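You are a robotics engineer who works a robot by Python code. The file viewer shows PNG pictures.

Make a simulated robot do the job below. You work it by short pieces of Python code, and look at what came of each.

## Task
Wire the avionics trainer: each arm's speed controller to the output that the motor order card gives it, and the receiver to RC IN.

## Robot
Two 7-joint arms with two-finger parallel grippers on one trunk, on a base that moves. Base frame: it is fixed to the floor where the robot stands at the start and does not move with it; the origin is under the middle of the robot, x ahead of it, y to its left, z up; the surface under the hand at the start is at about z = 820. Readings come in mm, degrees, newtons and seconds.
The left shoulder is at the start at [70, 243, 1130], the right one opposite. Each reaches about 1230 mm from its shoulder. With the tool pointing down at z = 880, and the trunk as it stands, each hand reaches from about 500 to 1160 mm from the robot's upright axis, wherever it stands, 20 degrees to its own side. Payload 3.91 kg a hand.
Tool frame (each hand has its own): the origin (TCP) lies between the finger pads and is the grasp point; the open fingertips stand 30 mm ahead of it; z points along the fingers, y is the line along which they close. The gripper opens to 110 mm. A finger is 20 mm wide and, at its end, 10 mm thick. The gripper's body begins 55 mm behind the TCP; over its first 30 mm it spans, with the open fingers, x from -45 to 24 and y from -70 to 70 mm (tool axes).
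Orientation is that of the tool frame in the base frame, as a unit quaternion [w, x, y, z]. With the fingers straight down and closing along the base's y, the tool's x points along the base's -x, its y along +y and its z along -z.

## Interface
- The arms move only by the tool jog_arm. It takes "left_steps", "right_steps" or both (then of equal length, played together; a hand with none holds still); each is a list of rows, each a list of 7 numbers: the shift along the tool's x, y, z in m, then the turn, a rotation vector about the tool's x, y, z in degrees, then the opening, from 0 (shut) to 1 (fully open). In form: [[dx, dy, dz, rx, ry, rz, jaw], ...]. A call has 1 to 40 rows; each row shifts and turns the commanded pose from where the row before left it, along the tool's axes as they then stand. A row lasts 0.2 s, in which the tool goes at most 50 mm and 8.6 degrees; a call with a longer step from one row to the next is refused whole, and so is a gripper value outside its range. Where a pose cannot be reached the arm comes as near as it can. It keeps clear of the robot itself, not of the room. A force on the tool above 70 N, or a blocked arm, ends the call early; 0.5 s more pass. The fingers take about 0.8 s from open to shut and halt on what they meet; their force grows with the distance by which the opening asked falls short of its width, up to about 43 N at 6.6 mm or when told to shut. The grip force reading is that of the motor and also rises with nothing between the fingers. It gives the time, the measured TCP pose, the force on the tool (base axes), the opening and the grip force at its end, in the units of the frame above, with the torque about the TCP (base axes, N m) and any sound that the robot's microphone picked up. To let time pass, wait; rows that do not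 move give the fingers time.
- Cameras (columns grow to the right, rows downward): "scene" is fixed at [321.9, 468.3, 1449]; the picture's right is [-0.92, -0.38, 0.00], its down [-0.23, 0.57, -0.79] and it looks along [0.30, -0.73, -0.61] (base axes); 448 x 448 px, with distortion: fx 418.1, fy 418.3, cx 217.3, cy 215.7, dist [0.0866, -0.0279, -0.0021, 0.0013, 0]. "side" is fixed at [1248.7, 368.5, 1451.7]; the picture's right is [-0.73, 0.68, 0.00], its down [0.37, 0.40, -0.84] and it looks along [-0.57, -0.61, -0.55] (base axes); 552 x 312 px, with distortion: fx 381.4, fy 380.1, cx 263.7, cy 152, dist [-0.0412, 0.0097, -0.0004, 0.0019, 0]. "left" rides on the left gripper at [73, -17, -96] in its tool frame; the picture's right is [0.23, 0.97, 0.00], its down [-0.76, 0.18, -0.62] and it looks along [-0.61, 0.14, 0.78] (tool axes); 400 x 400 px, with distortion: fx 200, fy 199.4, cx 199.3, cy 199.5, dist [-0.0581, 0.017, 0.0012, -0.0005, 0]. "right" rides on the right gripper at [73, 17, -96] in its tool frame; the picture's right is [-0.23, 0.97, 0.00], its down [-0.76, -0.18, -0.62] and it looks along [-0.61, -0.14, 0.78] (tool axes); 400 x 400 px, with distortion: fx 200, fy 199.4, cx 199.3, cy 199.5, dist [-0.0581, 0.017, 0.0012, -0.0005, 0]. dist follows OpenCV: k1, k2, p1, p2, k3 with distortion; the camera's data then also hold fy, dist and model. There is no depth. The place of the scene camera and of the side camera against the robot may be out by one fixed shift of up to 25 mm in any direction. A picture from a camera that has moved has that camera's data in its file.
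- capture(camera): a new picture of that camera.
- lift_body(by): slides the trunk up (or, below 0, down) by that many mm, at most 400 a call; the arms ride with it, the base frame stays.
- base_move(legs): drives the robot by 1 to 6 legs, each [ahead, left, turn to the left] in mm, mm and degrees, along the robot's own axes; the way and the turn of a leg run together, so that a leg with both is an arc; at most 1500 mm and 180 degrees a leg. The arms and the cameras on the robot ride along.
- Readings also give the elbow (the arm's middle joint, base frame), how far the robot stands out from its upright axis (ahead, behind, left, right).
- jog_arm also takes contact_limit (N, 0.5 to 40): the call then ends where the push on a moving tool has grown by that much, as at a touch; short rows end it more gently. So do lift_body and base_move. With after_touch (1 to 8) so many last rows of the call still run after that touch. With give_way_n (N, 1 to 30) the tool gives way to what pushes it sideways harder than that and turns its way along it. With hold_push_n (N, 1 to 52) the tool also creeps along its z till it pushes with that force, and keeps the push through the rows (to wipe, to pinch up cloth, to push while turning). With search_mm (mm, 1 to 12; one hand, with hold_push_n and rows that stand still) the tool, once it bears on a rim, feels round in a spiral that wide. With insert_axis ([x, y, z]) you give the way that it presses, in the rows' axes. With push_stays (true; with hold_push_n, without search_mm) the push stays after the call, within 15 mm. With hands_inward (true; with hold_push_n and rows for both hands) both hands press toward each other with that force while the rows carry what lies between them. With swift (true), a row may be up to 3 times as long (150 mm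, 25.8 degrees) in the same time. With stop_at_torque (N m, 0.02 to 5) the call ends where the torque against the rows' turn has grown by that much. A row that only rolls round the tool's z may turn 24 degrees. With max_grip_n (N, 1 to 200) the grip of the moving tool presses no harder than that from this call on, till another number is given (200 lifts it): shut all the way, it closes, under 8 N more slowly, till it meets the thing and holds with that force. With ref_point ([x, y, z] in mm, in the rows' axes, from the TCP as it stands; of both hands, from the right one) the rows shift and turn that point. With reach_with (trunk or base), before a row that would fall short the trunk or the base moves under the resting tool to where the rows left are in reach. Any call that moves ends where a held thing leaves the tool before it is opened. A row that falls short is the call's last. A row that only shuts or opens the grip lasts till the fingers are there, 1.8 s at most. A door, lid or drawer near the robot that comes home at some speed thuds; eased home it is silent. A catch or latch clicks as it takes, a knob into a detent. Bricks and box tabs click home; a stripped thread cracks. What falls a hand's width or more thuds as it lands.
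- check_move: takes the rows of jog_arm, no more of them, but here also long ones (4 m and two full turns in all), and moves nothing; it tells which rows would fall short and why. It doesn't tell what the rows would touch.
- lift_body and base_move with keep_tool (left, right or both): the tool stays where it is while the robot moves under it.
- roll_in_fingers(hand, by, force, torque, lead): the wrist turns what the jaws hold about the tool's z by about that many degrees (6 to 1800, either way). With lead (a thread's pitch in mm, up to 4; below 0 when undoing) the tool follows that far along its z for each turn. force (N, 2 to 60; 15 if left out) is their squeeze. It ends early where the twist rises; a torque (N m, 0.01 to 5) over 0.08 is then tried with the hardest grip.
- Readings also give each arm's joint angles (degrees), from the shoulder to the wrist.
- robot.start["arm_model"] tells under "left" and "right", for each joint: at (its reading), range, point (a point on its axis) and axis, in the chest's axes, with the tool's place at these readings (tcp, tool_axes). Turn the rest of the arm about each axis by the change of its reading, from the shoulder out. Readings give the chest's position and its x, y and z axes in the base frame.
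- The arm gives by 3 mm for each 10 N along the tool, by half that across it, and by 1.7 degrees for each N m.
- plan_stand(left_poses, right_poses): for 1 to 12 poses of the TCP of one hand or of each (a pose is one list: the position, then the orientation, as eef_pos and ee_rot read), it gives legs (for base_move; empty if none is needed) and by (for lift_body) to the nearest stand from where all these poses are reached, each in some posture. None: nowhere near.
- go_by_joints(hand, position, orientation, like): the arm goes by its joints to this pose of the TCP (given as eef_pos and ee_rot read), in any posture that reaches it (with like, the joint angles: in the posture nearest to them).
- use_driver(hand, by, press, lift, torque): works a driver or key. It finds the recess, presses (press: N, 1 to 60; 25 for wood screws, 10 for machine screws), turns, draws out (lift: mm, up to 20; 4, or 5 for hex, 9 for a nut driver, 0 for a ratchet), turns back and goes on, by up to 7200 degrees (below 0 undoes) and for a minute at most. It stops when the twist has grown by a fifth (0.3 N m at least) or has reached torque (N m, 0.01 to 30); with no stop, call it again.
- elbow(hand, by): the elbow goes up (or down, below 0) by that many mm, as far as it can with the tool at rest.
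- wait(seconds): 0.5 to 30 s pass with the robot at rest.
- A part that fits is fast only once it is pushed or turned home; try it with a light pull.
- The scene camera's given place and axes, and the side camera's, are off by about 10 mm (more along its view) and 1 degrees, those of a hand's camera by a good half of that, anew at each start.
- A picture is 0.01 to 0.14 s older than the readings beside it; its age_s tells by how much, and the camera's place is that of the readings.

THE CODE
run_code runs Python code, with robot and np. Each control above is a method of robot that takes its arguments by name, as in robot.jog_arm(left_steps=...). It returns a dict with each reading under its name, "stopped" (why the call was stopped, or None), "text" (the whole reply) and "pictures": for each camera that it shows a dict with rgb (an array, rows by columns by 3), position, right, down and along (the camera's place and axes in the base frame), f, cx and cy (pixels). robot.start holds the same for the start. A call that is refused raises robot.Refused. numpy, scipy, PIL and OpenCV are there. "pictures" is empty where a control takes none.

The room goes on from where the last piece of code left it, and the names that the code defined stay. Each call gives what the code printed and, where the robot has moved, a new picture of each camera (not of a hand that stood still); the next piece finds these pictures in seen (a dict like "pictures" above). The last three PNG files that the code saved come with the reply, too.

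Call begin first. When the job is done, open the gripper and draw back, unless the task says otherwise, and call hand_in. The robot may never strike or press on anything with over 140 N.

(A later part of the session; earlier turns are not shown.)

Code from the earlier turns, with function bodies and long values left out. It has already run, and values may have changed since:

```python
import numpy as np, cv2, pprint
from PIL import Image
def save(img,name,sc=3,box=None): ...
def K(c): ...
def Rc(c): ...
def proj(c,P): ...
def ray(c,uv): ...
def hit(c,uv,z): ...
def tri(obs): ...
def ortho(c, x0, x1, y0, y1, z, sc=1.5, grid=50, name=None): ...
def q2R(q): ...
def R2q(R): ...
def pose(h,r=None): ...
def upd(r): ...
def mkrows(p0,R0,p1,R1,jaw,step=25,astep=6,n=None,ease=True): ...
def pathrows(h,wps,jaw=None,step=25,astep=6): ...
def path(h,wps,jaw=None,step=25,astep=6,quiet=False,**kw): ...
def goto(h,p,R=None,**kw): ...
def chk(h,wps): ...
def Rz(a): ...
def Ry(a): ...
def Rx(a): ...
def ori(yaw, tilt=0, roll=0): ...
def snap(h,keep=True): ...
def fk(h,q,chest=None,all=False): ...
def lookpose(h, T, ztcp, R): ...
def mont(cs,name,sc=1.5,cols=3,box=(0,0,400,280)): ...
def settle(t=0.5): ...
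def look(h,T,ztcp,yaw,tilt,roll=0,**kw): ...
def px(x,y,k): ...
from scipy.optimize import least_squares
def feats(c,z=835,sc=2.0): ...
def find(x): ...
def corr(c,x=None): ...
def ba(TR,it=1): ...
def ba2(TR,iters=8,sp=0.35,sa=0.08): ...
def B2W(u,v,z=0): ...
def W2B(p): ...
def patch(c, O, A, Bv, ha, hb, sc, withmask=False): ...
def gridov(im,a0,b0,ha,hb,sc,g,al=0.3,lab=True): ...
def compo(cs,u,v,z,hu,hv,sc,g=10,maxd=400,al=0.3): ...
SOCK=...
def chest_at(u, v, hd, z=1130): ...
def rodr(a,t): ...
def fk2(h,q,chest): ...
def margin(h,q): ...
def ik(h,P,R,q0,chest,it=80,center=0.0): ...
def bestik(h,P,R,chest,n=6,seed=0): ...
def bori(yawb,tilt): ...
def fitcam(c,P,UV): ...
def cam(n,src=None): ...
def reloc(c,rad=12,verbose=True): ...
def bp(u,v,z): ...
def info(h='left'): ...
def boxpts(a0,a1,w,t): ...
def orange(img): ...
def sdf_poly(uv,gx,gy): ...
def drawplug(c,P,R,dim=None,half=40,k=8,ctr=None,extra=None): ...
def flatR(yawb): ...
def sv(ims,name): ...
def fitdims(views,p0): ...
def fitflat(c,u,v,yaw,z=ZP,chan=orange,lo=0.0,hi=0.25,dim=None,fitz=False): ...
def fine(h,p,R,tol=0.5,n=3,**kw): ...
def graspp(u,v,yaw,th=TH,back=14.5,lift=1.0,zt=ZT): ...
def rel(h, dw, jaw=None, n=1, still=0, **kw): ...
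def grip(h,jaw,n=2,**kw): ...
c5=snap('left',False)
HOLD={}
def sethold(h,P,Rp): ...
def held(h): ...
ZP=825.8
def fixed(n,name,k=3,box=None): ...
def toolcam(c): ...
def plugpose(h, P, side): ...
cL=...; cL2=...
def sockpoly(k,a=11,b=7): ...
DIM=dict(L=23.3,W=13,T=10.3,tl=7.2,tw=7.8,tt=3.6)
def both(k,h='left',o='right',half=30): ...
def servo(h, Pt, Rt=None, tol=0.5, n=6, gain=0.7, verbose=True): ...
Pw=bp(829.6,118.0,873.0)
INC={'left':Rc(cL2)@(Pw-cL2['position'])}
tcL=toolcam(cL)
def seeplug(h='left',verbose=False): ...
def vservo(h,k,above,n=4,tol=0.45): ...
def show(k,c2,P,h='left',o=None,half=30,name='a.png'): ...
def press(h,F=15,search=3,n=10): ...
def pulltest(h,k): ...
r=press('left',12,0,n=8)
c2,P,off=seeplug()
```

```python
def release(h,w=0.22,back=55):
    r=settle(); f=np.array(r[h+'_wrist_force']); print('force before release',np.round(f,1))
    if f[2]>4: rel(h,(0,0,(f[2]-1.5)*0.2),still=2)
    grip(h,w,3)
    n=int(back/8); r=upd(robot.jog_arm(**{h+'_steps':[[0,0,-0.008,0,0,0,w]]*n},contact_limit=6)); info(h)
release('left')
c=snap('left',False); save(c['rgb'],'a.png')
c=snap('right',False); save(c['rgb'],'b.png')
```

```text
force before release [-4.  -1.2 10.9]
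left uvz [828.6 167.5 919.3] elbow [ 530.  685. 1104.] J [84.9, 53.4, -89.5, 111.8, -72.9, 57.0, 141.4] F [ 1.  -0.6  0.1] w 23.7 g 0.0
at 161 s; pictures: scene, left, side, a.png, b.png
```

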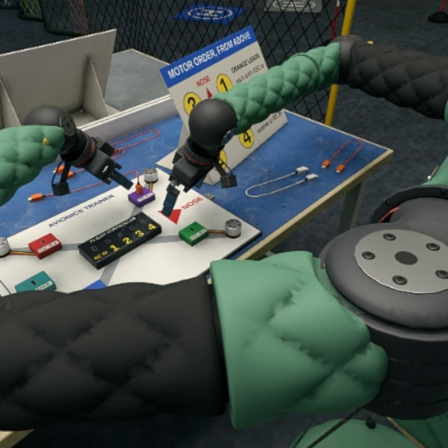

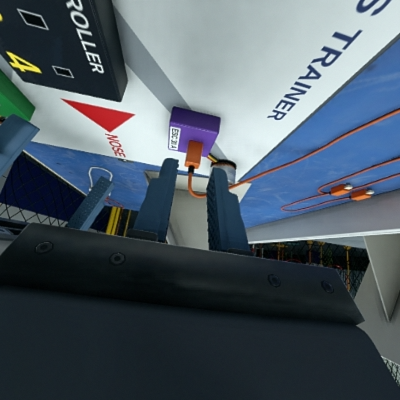

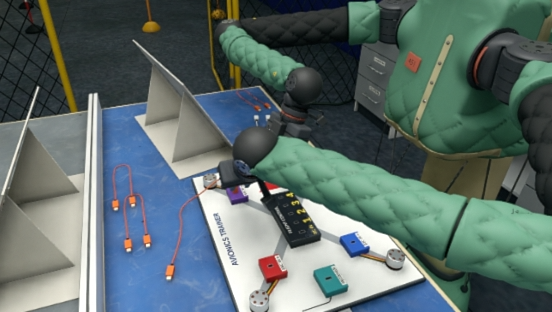

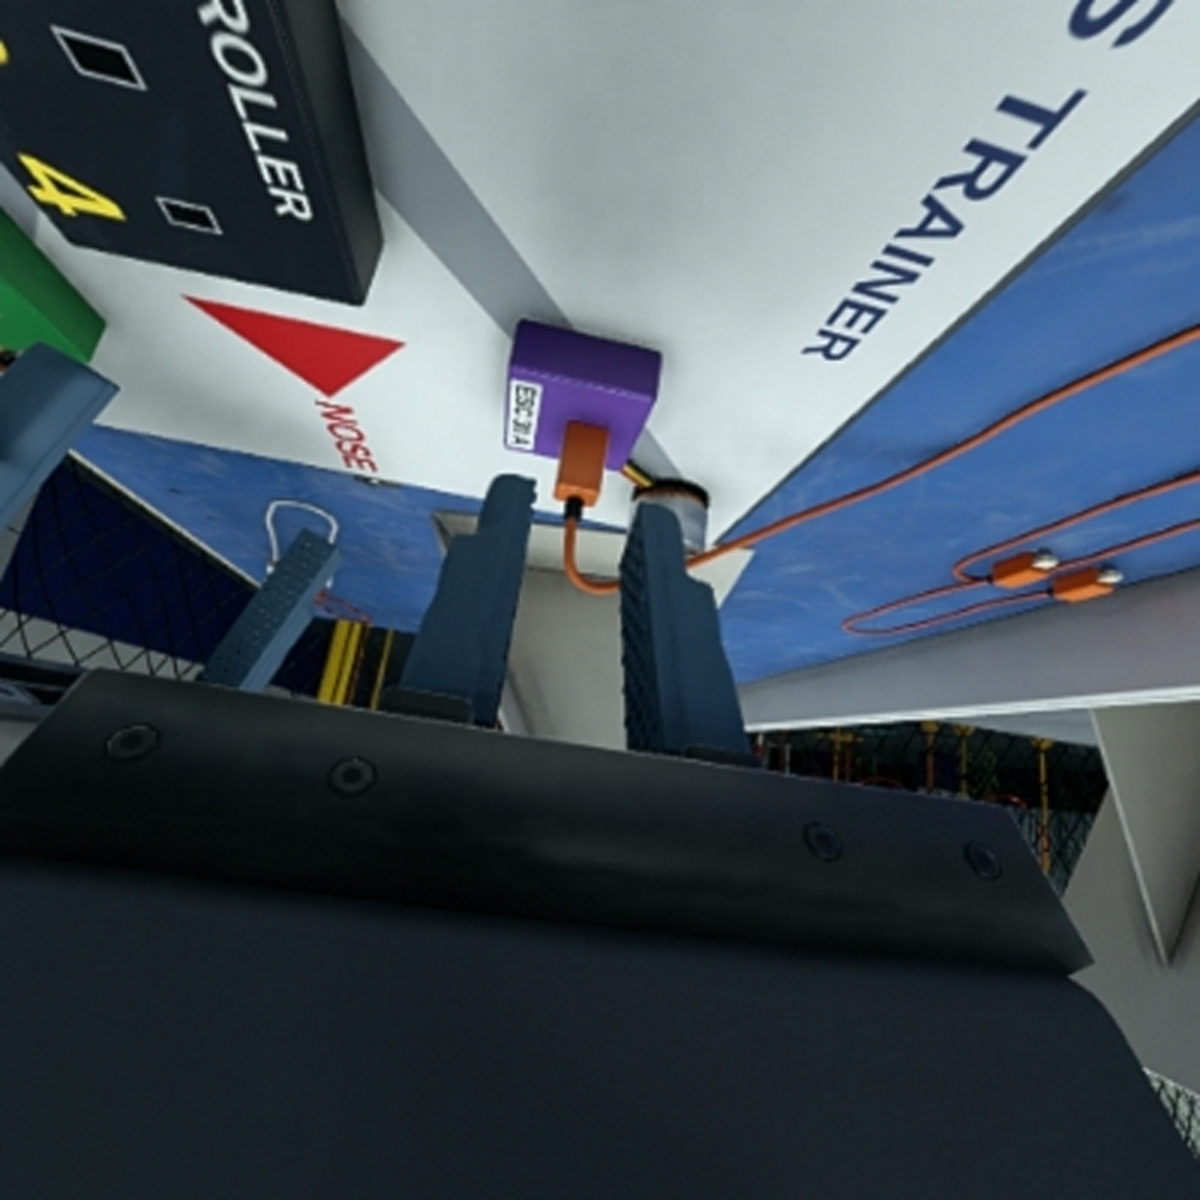

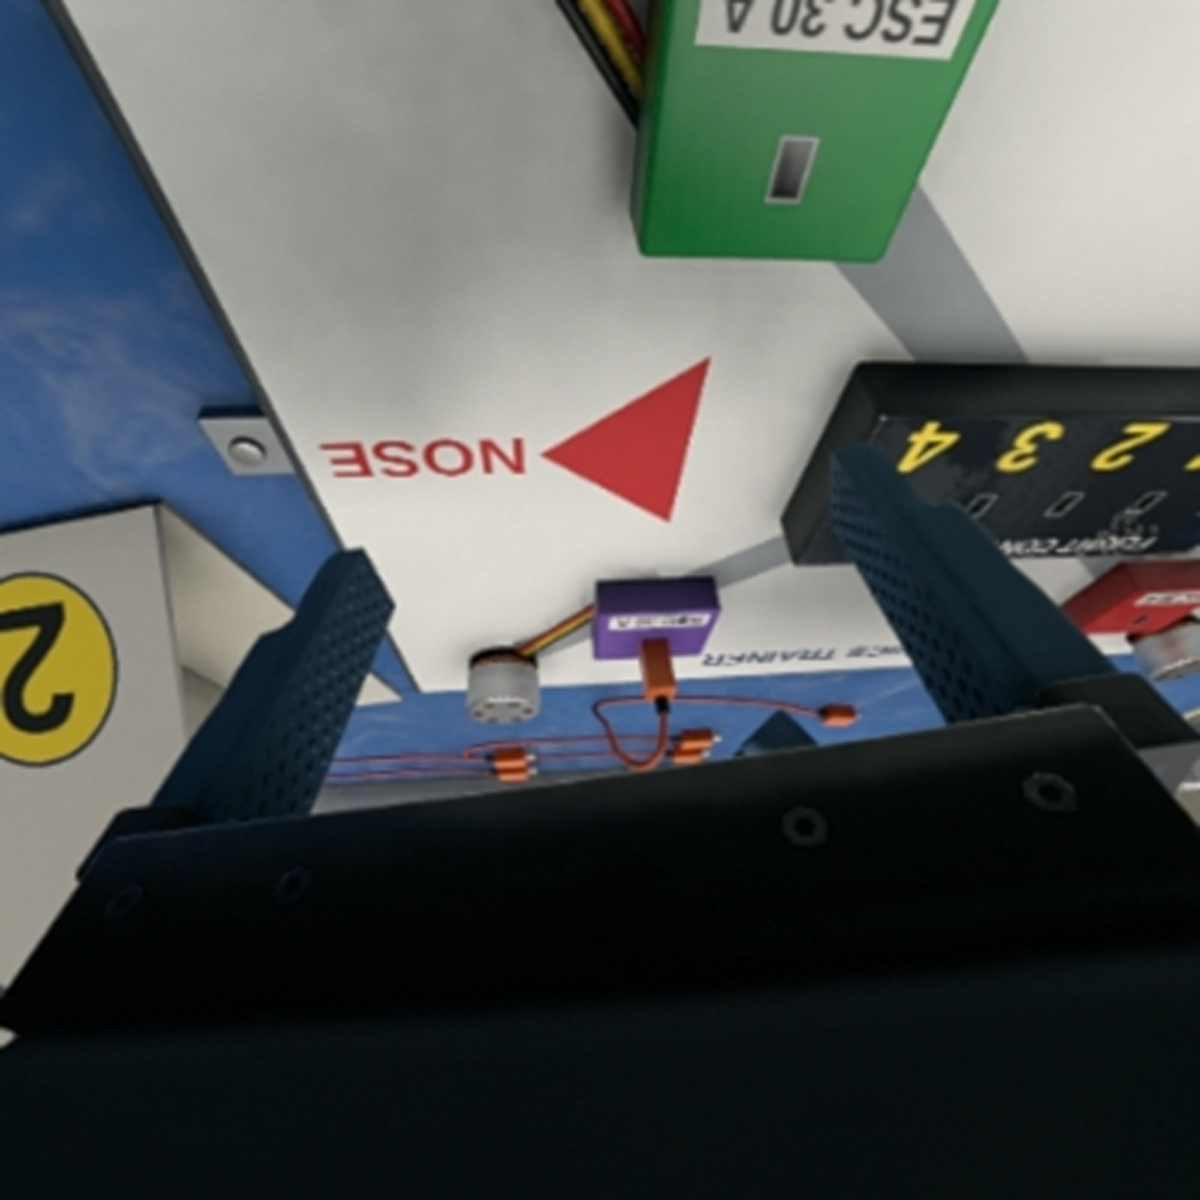

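```python
REF_T=tcL['position']+Rc(tcL).T@INC['left']; REF_R=HOLD['left'][1].copy(); REF_TR=HOLD['left'][0].copy()
def fitin(c,chan=orange,lo=0.0,hi=0.25,dim=None,Rt=None,t0=None):
    dim=dim or DIM; tc=toolcam(c); B=boxpts(-dim['L'],0,dim['W'],dim['T']); x=np.zeros(2)
    Rt=REF_R if Rt is None else Rt; t0=REF_T if t0 is None else t0
    O=np.clip((chan(c['rgb'])-lo)/(hi-lo),0,1)
    uv=proj(tc,B@Rt.T+t0); lo_=uv.min(0).astype(int)-[4,12]; hi_=uv.max(0).astype(int)+[5,8]
    gy,gx=np.mgrid[lo_[1]:hi_[1],lo_[0]:hi_[0]]; o=O[gy,gx]
    for sg in(1.5,0.7,0.35):
        def res(x):
            d=sdf_poly(proj(tc,B@Rt.T+t0+Rt[:,0]*x[0]+np.array([0,x[1],0])),gx,gy)
            return (1/(1+np.exp(np.clip(d/sg,-30,30)))-o).ravel()
        x=least_squares(res,x).x
    return x
BIAS=fitin(c5); print('bias',BIAS)
path('right',[(bp(680,60,980),bori(195,-22)),(bp(600,-120,1060),bori(190,-10))])
path('left',[(bp(850,230,990),bori(90,-30)),(bp(990,270,960),bori(80,30)),(bp(1005,262,900),bori(75,55))],jaw=0.27); settle(); info()
c=corr(snap('left',False))
def blobs(c,z=ZP+3,chan=orange,thr=0.15,amin=60):
    m=(chan(c['rgb'])>thr).astype(np.uint8); m=cv2.morphologyEx(m,cv2.MORPH_OPEN,np.ones((7,7),np.uint8))
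    n,lab,st,cen=cv2.connectedComponentsWithStats(m); out=[]
    for i in range(1,n):
        if st[i,4]>amin:
            ys,xs=np.nonzero(lab==i); Wp=np.array([W2B(hit(c,(x,y),z))[:2] for x,y in zip(xs[::3].astype(float),ys[::3].astype(float))])
            w,vv=np.linalg.eigh(np.cov(Wp.T)); out.append((np.round(Wp.mean(0),1).tolist(),round(np.degrees(np.arctan2(vv[1,1],vv[0,1]))%180,1),int(st[i,4])))
    return out
print(blobs(c))
x=fitflat(c,1020,296,75); print(x)
sv(drawplug(c,bp(x[0],x[1],ZP),flatR(x[2]),half=45),'a.png')
```

```text
bias [0.78832909 0.60297571]
right at [ 505.8 -344.7 1060.4] err [0.4 0.2 0.4] aerr [-0.  -0.   0.2] F [0.4, -0.3, 0.2] w 110.1 J [92.1, 51.9, -73.1, 142.2, 95.0, -98.7, 79.7]
left at [1028.9 -151.3  899.9] err [ 1.4  0.2 -0.1] aerr [ 0.  -0.3 -0.2] F [0.4, 0.0, 0.2] w 29.7 J [102.6, 25.3, -121.3, 87.8, -116.4, 104.4, 135.7]
left uvz [1006.1  262.7  900.1] elbow [ 674.  472. 1218.] J [102.6, 25.3, -121.3, 87.8, -116.4, 104.4, 135.7] F [-0.5  0.4  0.1] w 29.7 g 0.0
[([840.6, 375.1], np.float64(97.7), 105), ([1014.8, 285.0], np.float64(72.3), 323)]
[1019.09337815  296.90834412   72.33629115]
at 171 s; pictures: scene, right, left, side, a.png
```

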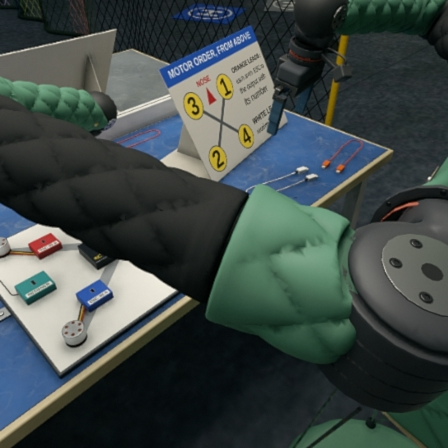

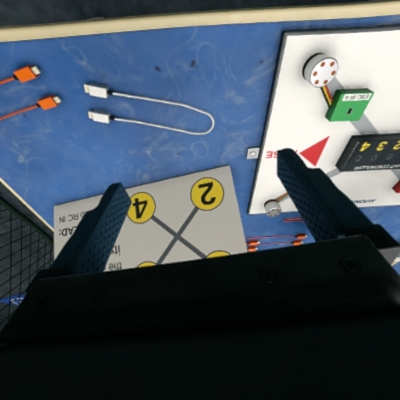

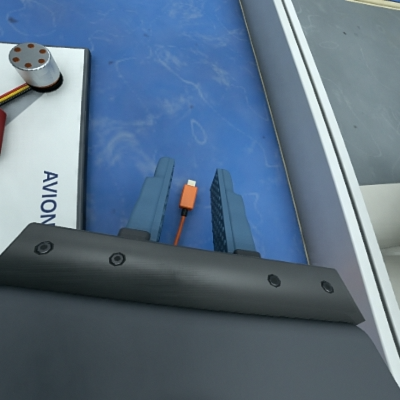

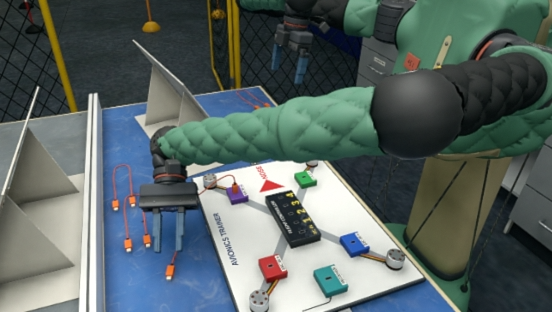

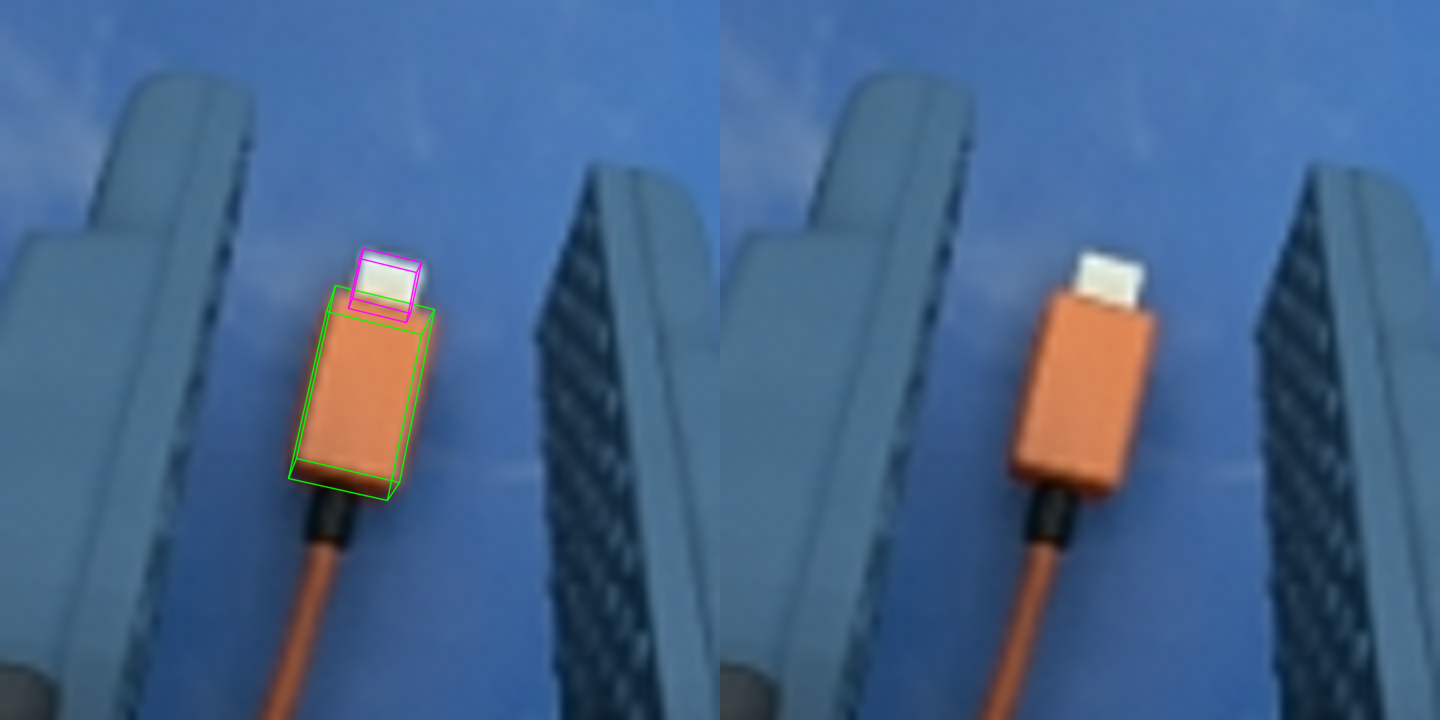

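```python
def pick(h,x,zt=820,chan=orange,lo=0.0,hi=0.25,dim=None,w=0.25,th=55):
    dim=dim or DIM; zp=zt+5.8
    p,R=graspp(x[0],x[1],x[2],th=th,back=15.5,lift=12,zt=zt)
    r=goto(h,p,R,step=8,jaw=w,contact_limit=6,quiet=True); settle()
    if r['stopped']: info(h); return None
    craw=snap(h,False); c=corr(craw); x=fitflat(c,*x,z=zp,chan=chan,lo=lo,hi=hi,dim=dim); print('fit',np.round(x,1))
    tc=toolcam(craw); Pt=tc['position']+Rc(tc).T@Rc(c)@(bp(x[0],x[1],zp)-c['position'])
    pp,RR=pose(h); d=W2B(RR@(Pt-(REF_T+REF_R[:,0]*BIAS[0]+[0,BIAS[1]*0.5,0]))); print('to go',np.round(d,1))
    im0=drawplug(c,bp(x[0],x[1],zp),flatR(x[2]),dim,half=35)[0]
    if np.linalg.norm(d[:2])>6: sv([im0],'a.png'); return None
    R=bori(x[2],th)
    goto(h,pp+B2W(d[0],d[1],-4),R,step=3,quiet=True)
    r=rel(h,(0,0,-13),n=13,contact_limit=3)
    pp,RR=pose(h); zc=(pp+RR@np.array([-10,0,30.]))[2]; print('corner z',round(zc,1))
    if abs(zc-zt)>3: sv([im0],'a.png'); info(h); return None
    rel(h,(0,0,0.8),still=1); grip(h,0.17); grip(h,0.0,3); settle(); info(h)
    c5=snap(h,False); f=fitin(c5,chan,lo,hi,dim); print('in hand',np.round(f-BIAS,1))
    sh=REF_R[:,0]*(f[0]-BIAS[0])
    HOLD[h]=(REF_TR+sh,REF_R.copy()); tc=toolcam(c5); INC[h]=Rc(tc)@(REF_T+sh+[0,f[1]-BIAS[1],0]-tc['position'])
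    sv([im0,drawplug(tc,REF_T+sh,REF_R,dim,half=35)[0]],'a.png')
    return c5
def checkhold(h,name='b.png',dim=None):
    c=snap(h,False); tc=toolcam(c); sv(drawplug(tc,tc['position']+Rc(tc).T@INC[h],HOLD[h][1],dim,half=35),name)
c5b=pick('left',x)
```

```text
fit [1017.7  297.1   72.5]
to go [  1.1  -0.3 -10.5]
STOPPED: stopped in row 11 (left hand): the force on the tool changed by as much as was asked; the commanded pose now lies on the row's line, as far along as the tool got
corner z 819.4
left uvz [1008.5  265.1  845.4] elbow [ 680.  473. 1190.] J [99.0, 24.8, -122.2, 86.5, -119.3, 101.1, 135.9] F [0.8 0.2 1.2] w 12.6 g 42.7
in hand [-0.4  0. ]
at 180 s; pictures: scene, left, side, a.png
```

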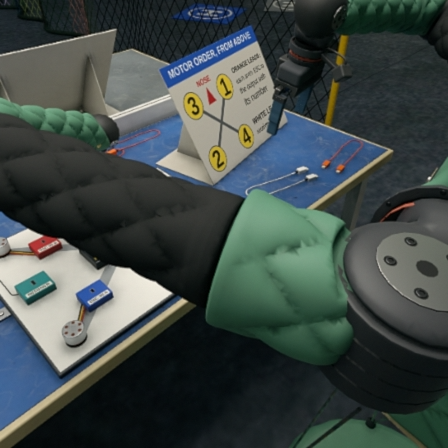

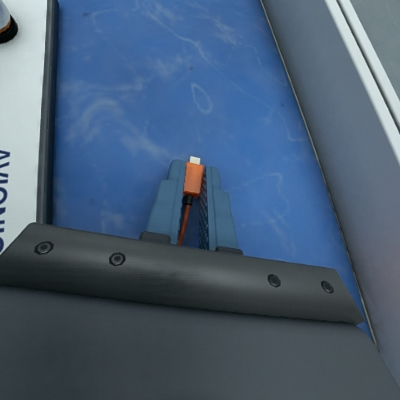

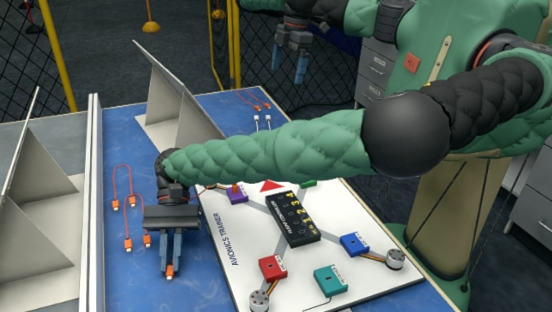

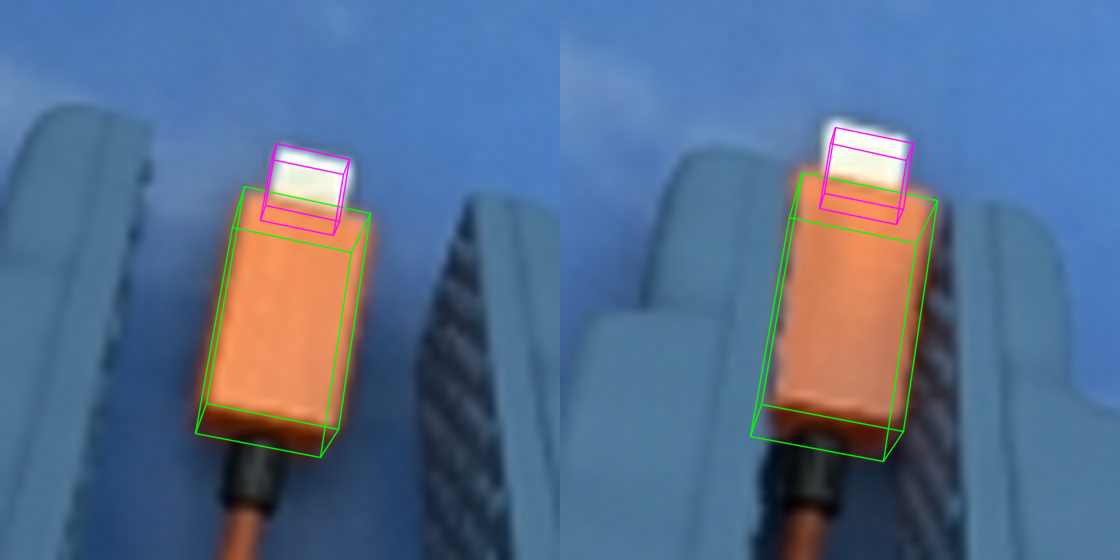

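```python
def over(h,k,side,hgt,step=10,astep=4,**kw):
    p,R=plugpose(h,bp(*SOCK[k])+[0,0,DIM['tl']+hgt],side); r=goto(h,p,R,step=step,astep=astep,quiet=True,**kw); settle(); return r
p,R=pose('left')
goto('left',p+B2W(-10,-10,55),R,step=10,quiet=True)
goto('left',bp(900,240,940),bori(90,-35),step=10,astep=4,quiet=True)
over('left','3',1,40); info()
r=over('left','3',1,8,step=6,contact_limit=5); info()
c2,P=vservo('left','3',2.5,n=2,tol=0.7); show('3',c2,P,half=35)
fixed('side','b.png',4,(80,90,440,312));
```

```text
left uvz [732.9 227.2 936. ] elbow [ 442.  749. 1107.] J [86.7, 64.8, -89.3, 124.4, -73.0, 59.1, 144.0] F [ 0.8 -0.3 -0.5] w 12.6 g 42.6
left uvz [734.3 225.6 900.6] elbow [ 443.  746. 1096.] J [84.0, 64.5, -90.3, 123.9, -75.3, 56.7, 142.9] F [ 0.5 -0.1 -0.3] w 12.6 g 42.6
  seen off [-0.2 -1.3  5.1] read off [-0.  -0.4  3.8]
  seen off [ 0.7 -0.1 -0.9] read off [ 1.7 -0.7 -3. ]
  seen off [0.1 0.1 0.4] read off [-0.2  1.1 -0. ]
at 196 s; pictures: scene, left, side, a.png, b.png
```

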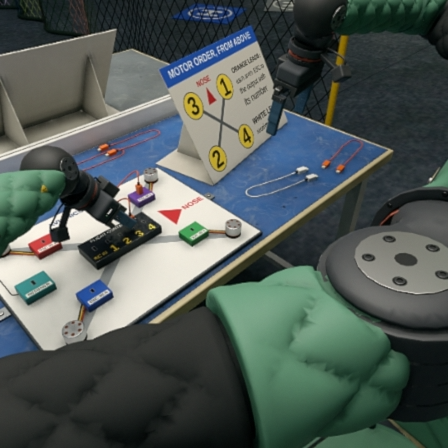

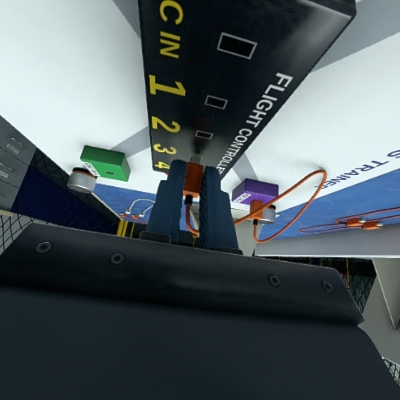

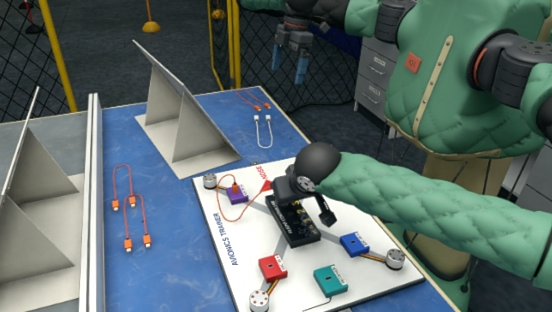

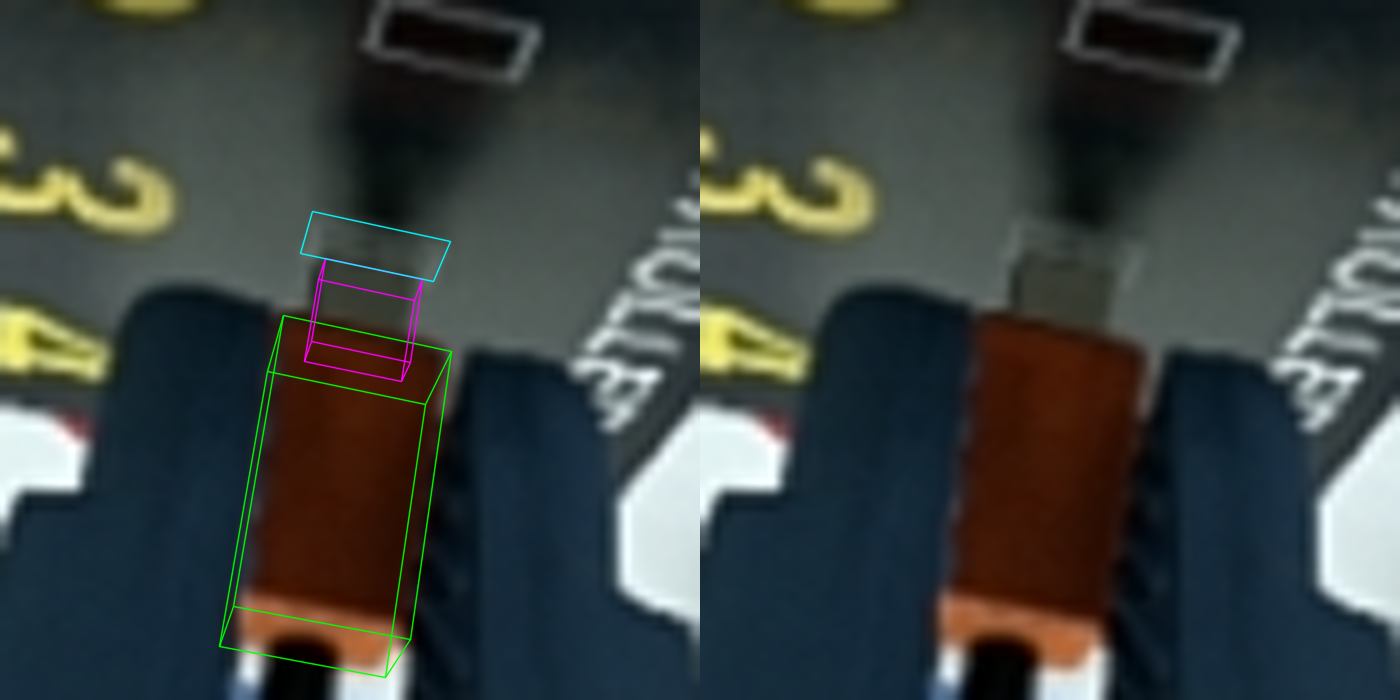

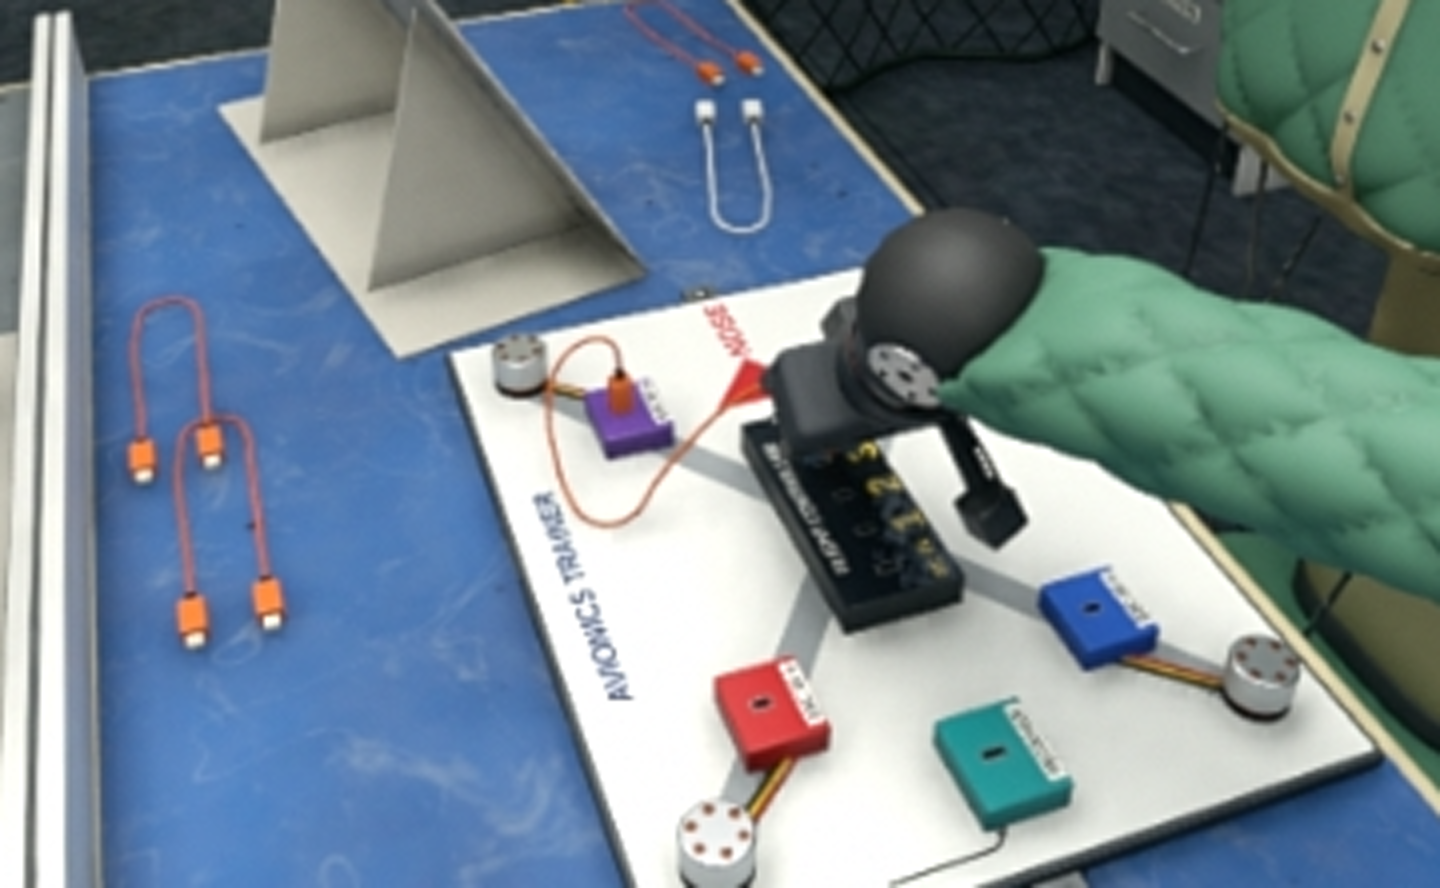

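```python
def insert(h,k):
    r=press(h); 
    for l in r['text'].split('\n'):
        if 'first touch' in l: print(l)
    c2,P,off=seeplug(h); d=W2B(P-bp(*SOCK[k])); print('plug over socket',np.round(d,1)); show(k,c2,P,h,half=35)
    return 'snap' in r['text'],d
def finish(h,k,back=55):
    pulltest(h,k); press(h,10,0,n=6); release(h,back=back)
ok,d=insert('left','3')
if ok and d[2]<1.8: finish('left','3')
```

```text
STOPPED: stopped in row 10 (left hand): it sank and bears again, or is held from two sides; the commanded pose is now the measured one
heard: snap
the left tool went since the first touch: [1.5, 1.1, -6.1]
plug over socket [0.8 0.2 1. ]
STOPPED: stopped in row 4 (left hand): the force on the tool changed by as much as was asked; the commanded pose now lies on the row's line, as far along as the tool got
pull: Fz before 1.1 after [-1.27, 0.73, -1.85] plug over socket [0.7 0.1 1. ]
force before release [-2.3  0.7  9.7]
left uvz [735.7 256.1 921.1] elbow [ 413.  761. 1100.] J [82.4, 68.2, -87.5, 123.0, -70.1, 57.3, 137.3] F [0.  0.7 1. ] w 23.8 g 0.0
at 209 s; pictures: scene, left, side, a.png
```

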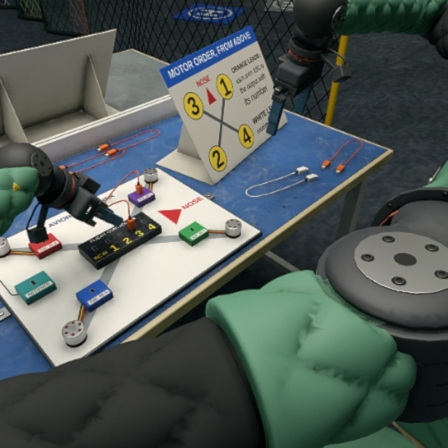

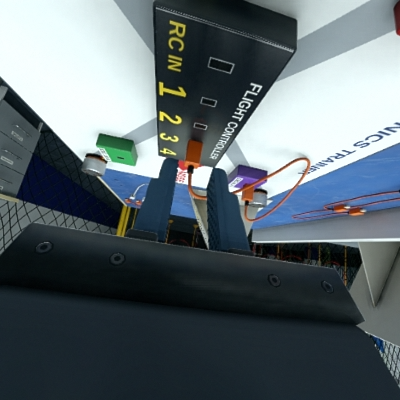

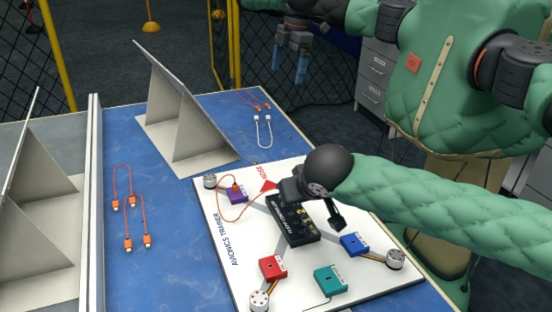

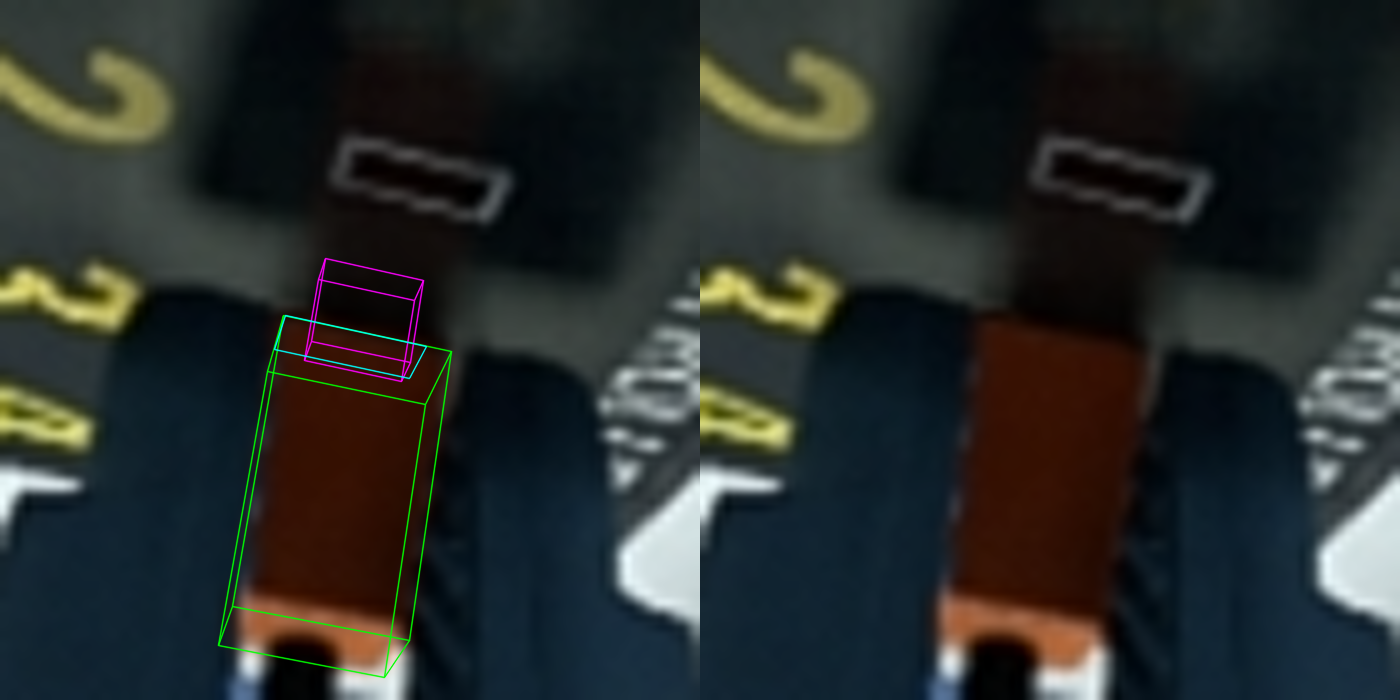

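```python
goto('left',bp(760,290,1010),bori(90,-30),quiet=True)
wps=[(bp(960,250,1000),bori(85,20)),(bp(1049.5,161,915),bori(90,55))]
r=chk('left',wps+[(bp(1049.5,161,845),None)])
if 'every row' in r['text']:
    path('left',wps,jaw=0.25,step=20,astep=5); settle(); info()
    c=corr(snap('left',False)); x=fitflat(c,1049.5,194.5,90); print(x)
    sv(drawplug(c,bp(x[0],x[1],ZP),flatR(x[2]),half=45),'a.png')
    fixed('side','b.png',3);
```

```text
every row is in reach
left at [1030.  -261.9  913. ] err [ 1. -0. -2.] aerr [0.1 0.1 0.3] F [0.6, -0.2, -0.6] w 27.7 J [99.6, 10.6, -121.1, 66.7, -103.3, 110.9, 140.3]
left uvz [1050.8  161.2  913.2] elbow [ 710.  338. 1208.] J [99.6, 10.5, -121.1, 66.6, -103.3, 110.9, 140.2] F [-0.7  0.  -0.1] w 27.7 g 0.1
[1049.48424949  195.37469203   90.60034964]
at 216 s; pictures: scene, left, side, a.png, b.png
```

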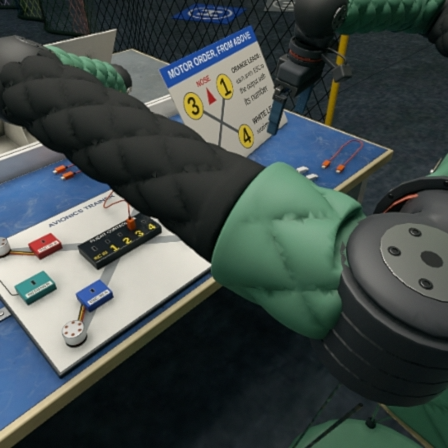

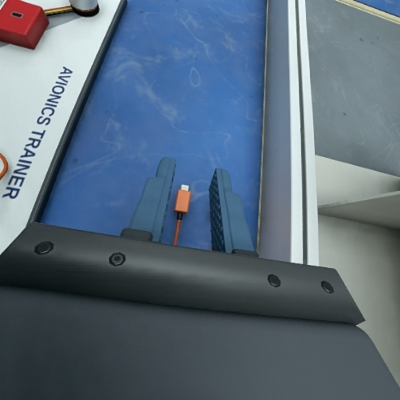

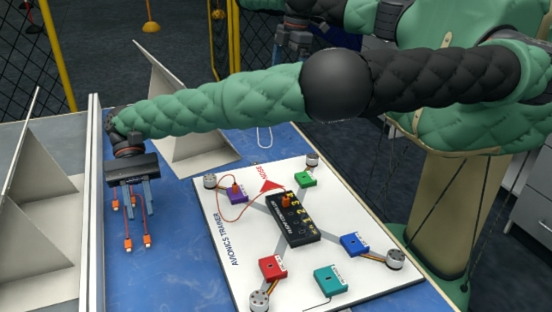

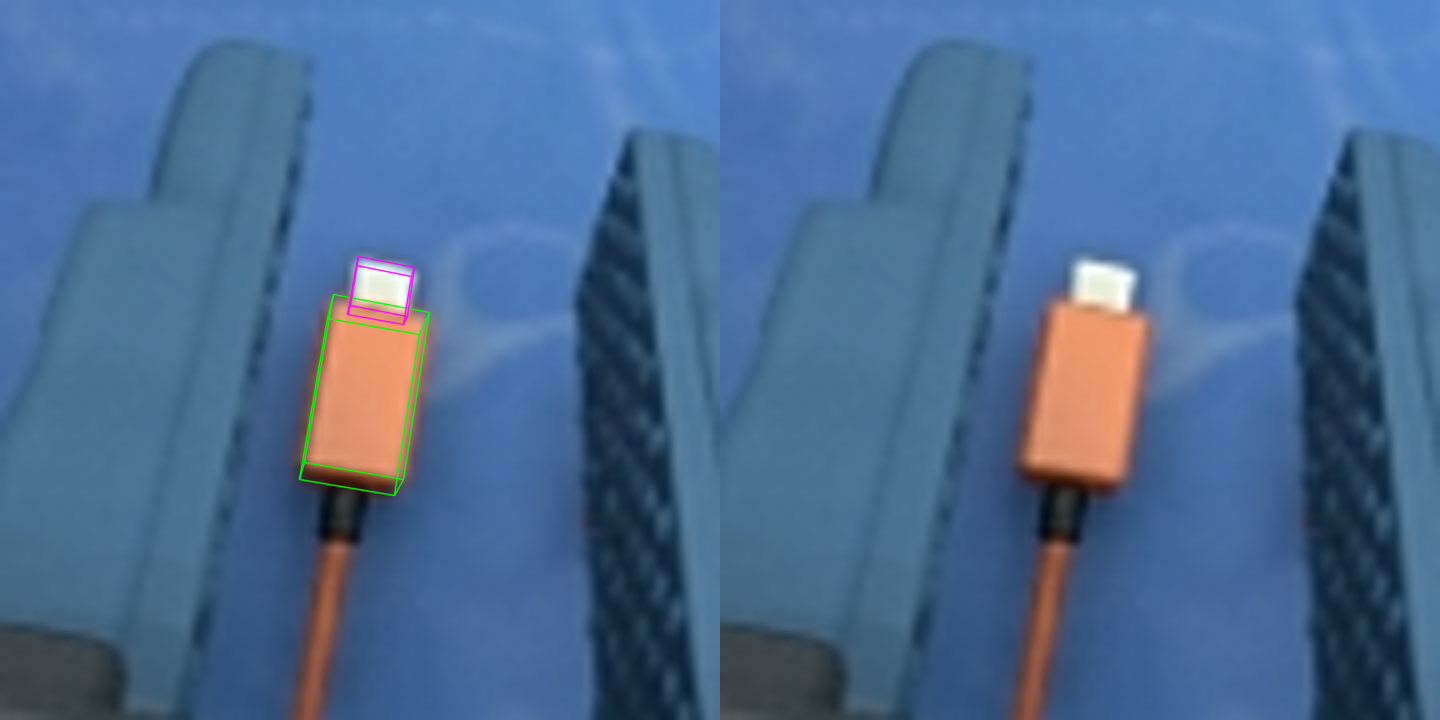

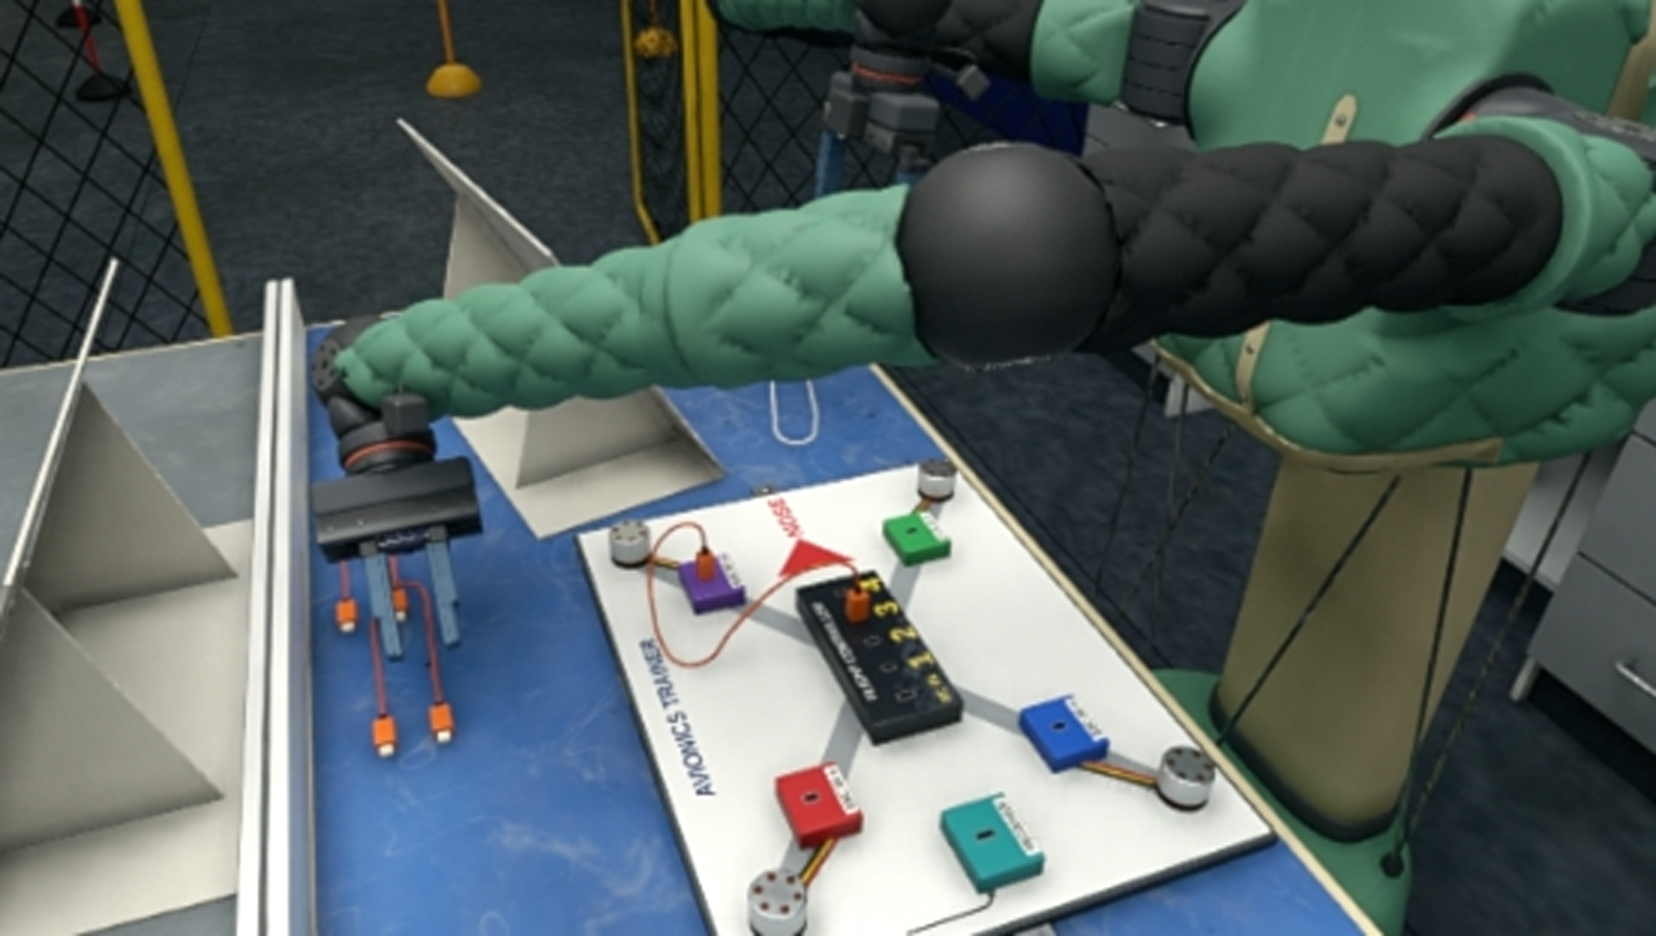

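```python
c5b=pick('left',x)
if c5b is not None:
    p,R=pose('left')
    goto('left',p+B2W(-5,0,60),R,step=8,quiet=True)
    goto('left',bp(1020,150,980),bori(90,-10),step=8,astep=4,quiet=True); settle(); info()
    c=snap('left',False); save(c['rgb'],'c.png')
    fixed('side','b.png',5,(80,130,300,290));
```

```text
fit [1049.9  195.4   91.3]
to go [  0.3  -0.8 -11.6]
STOPPED: stopped in row 12 (left hand): the force on the tool changed by as much as was asked; the commanded pose now lies on the row's line, as far along as the tool got
corner z 820.6
left uvz [1048.3  160.3  846.3] elbow [ 713.  334. 1165.] J [95.0, 9.6, -121.6, 64.2, -104.6, 108.5, 142.8] F [-0.6 -0.7  0. ] w 12.8 g 43.2
in hand [0.2 0.1]
left uvz [1020.2  150.5  979.9] elbow [ 650.  534. 1168.] J [93.5, 32.7, -91.4, 81.3, -81.1, 83.3, 138.3] F [ 0.4 -0.4 -1. ] w 12.6 g 43.2
at 233 s; pictures: scene, left, side, a.png, c.png, b.png
```

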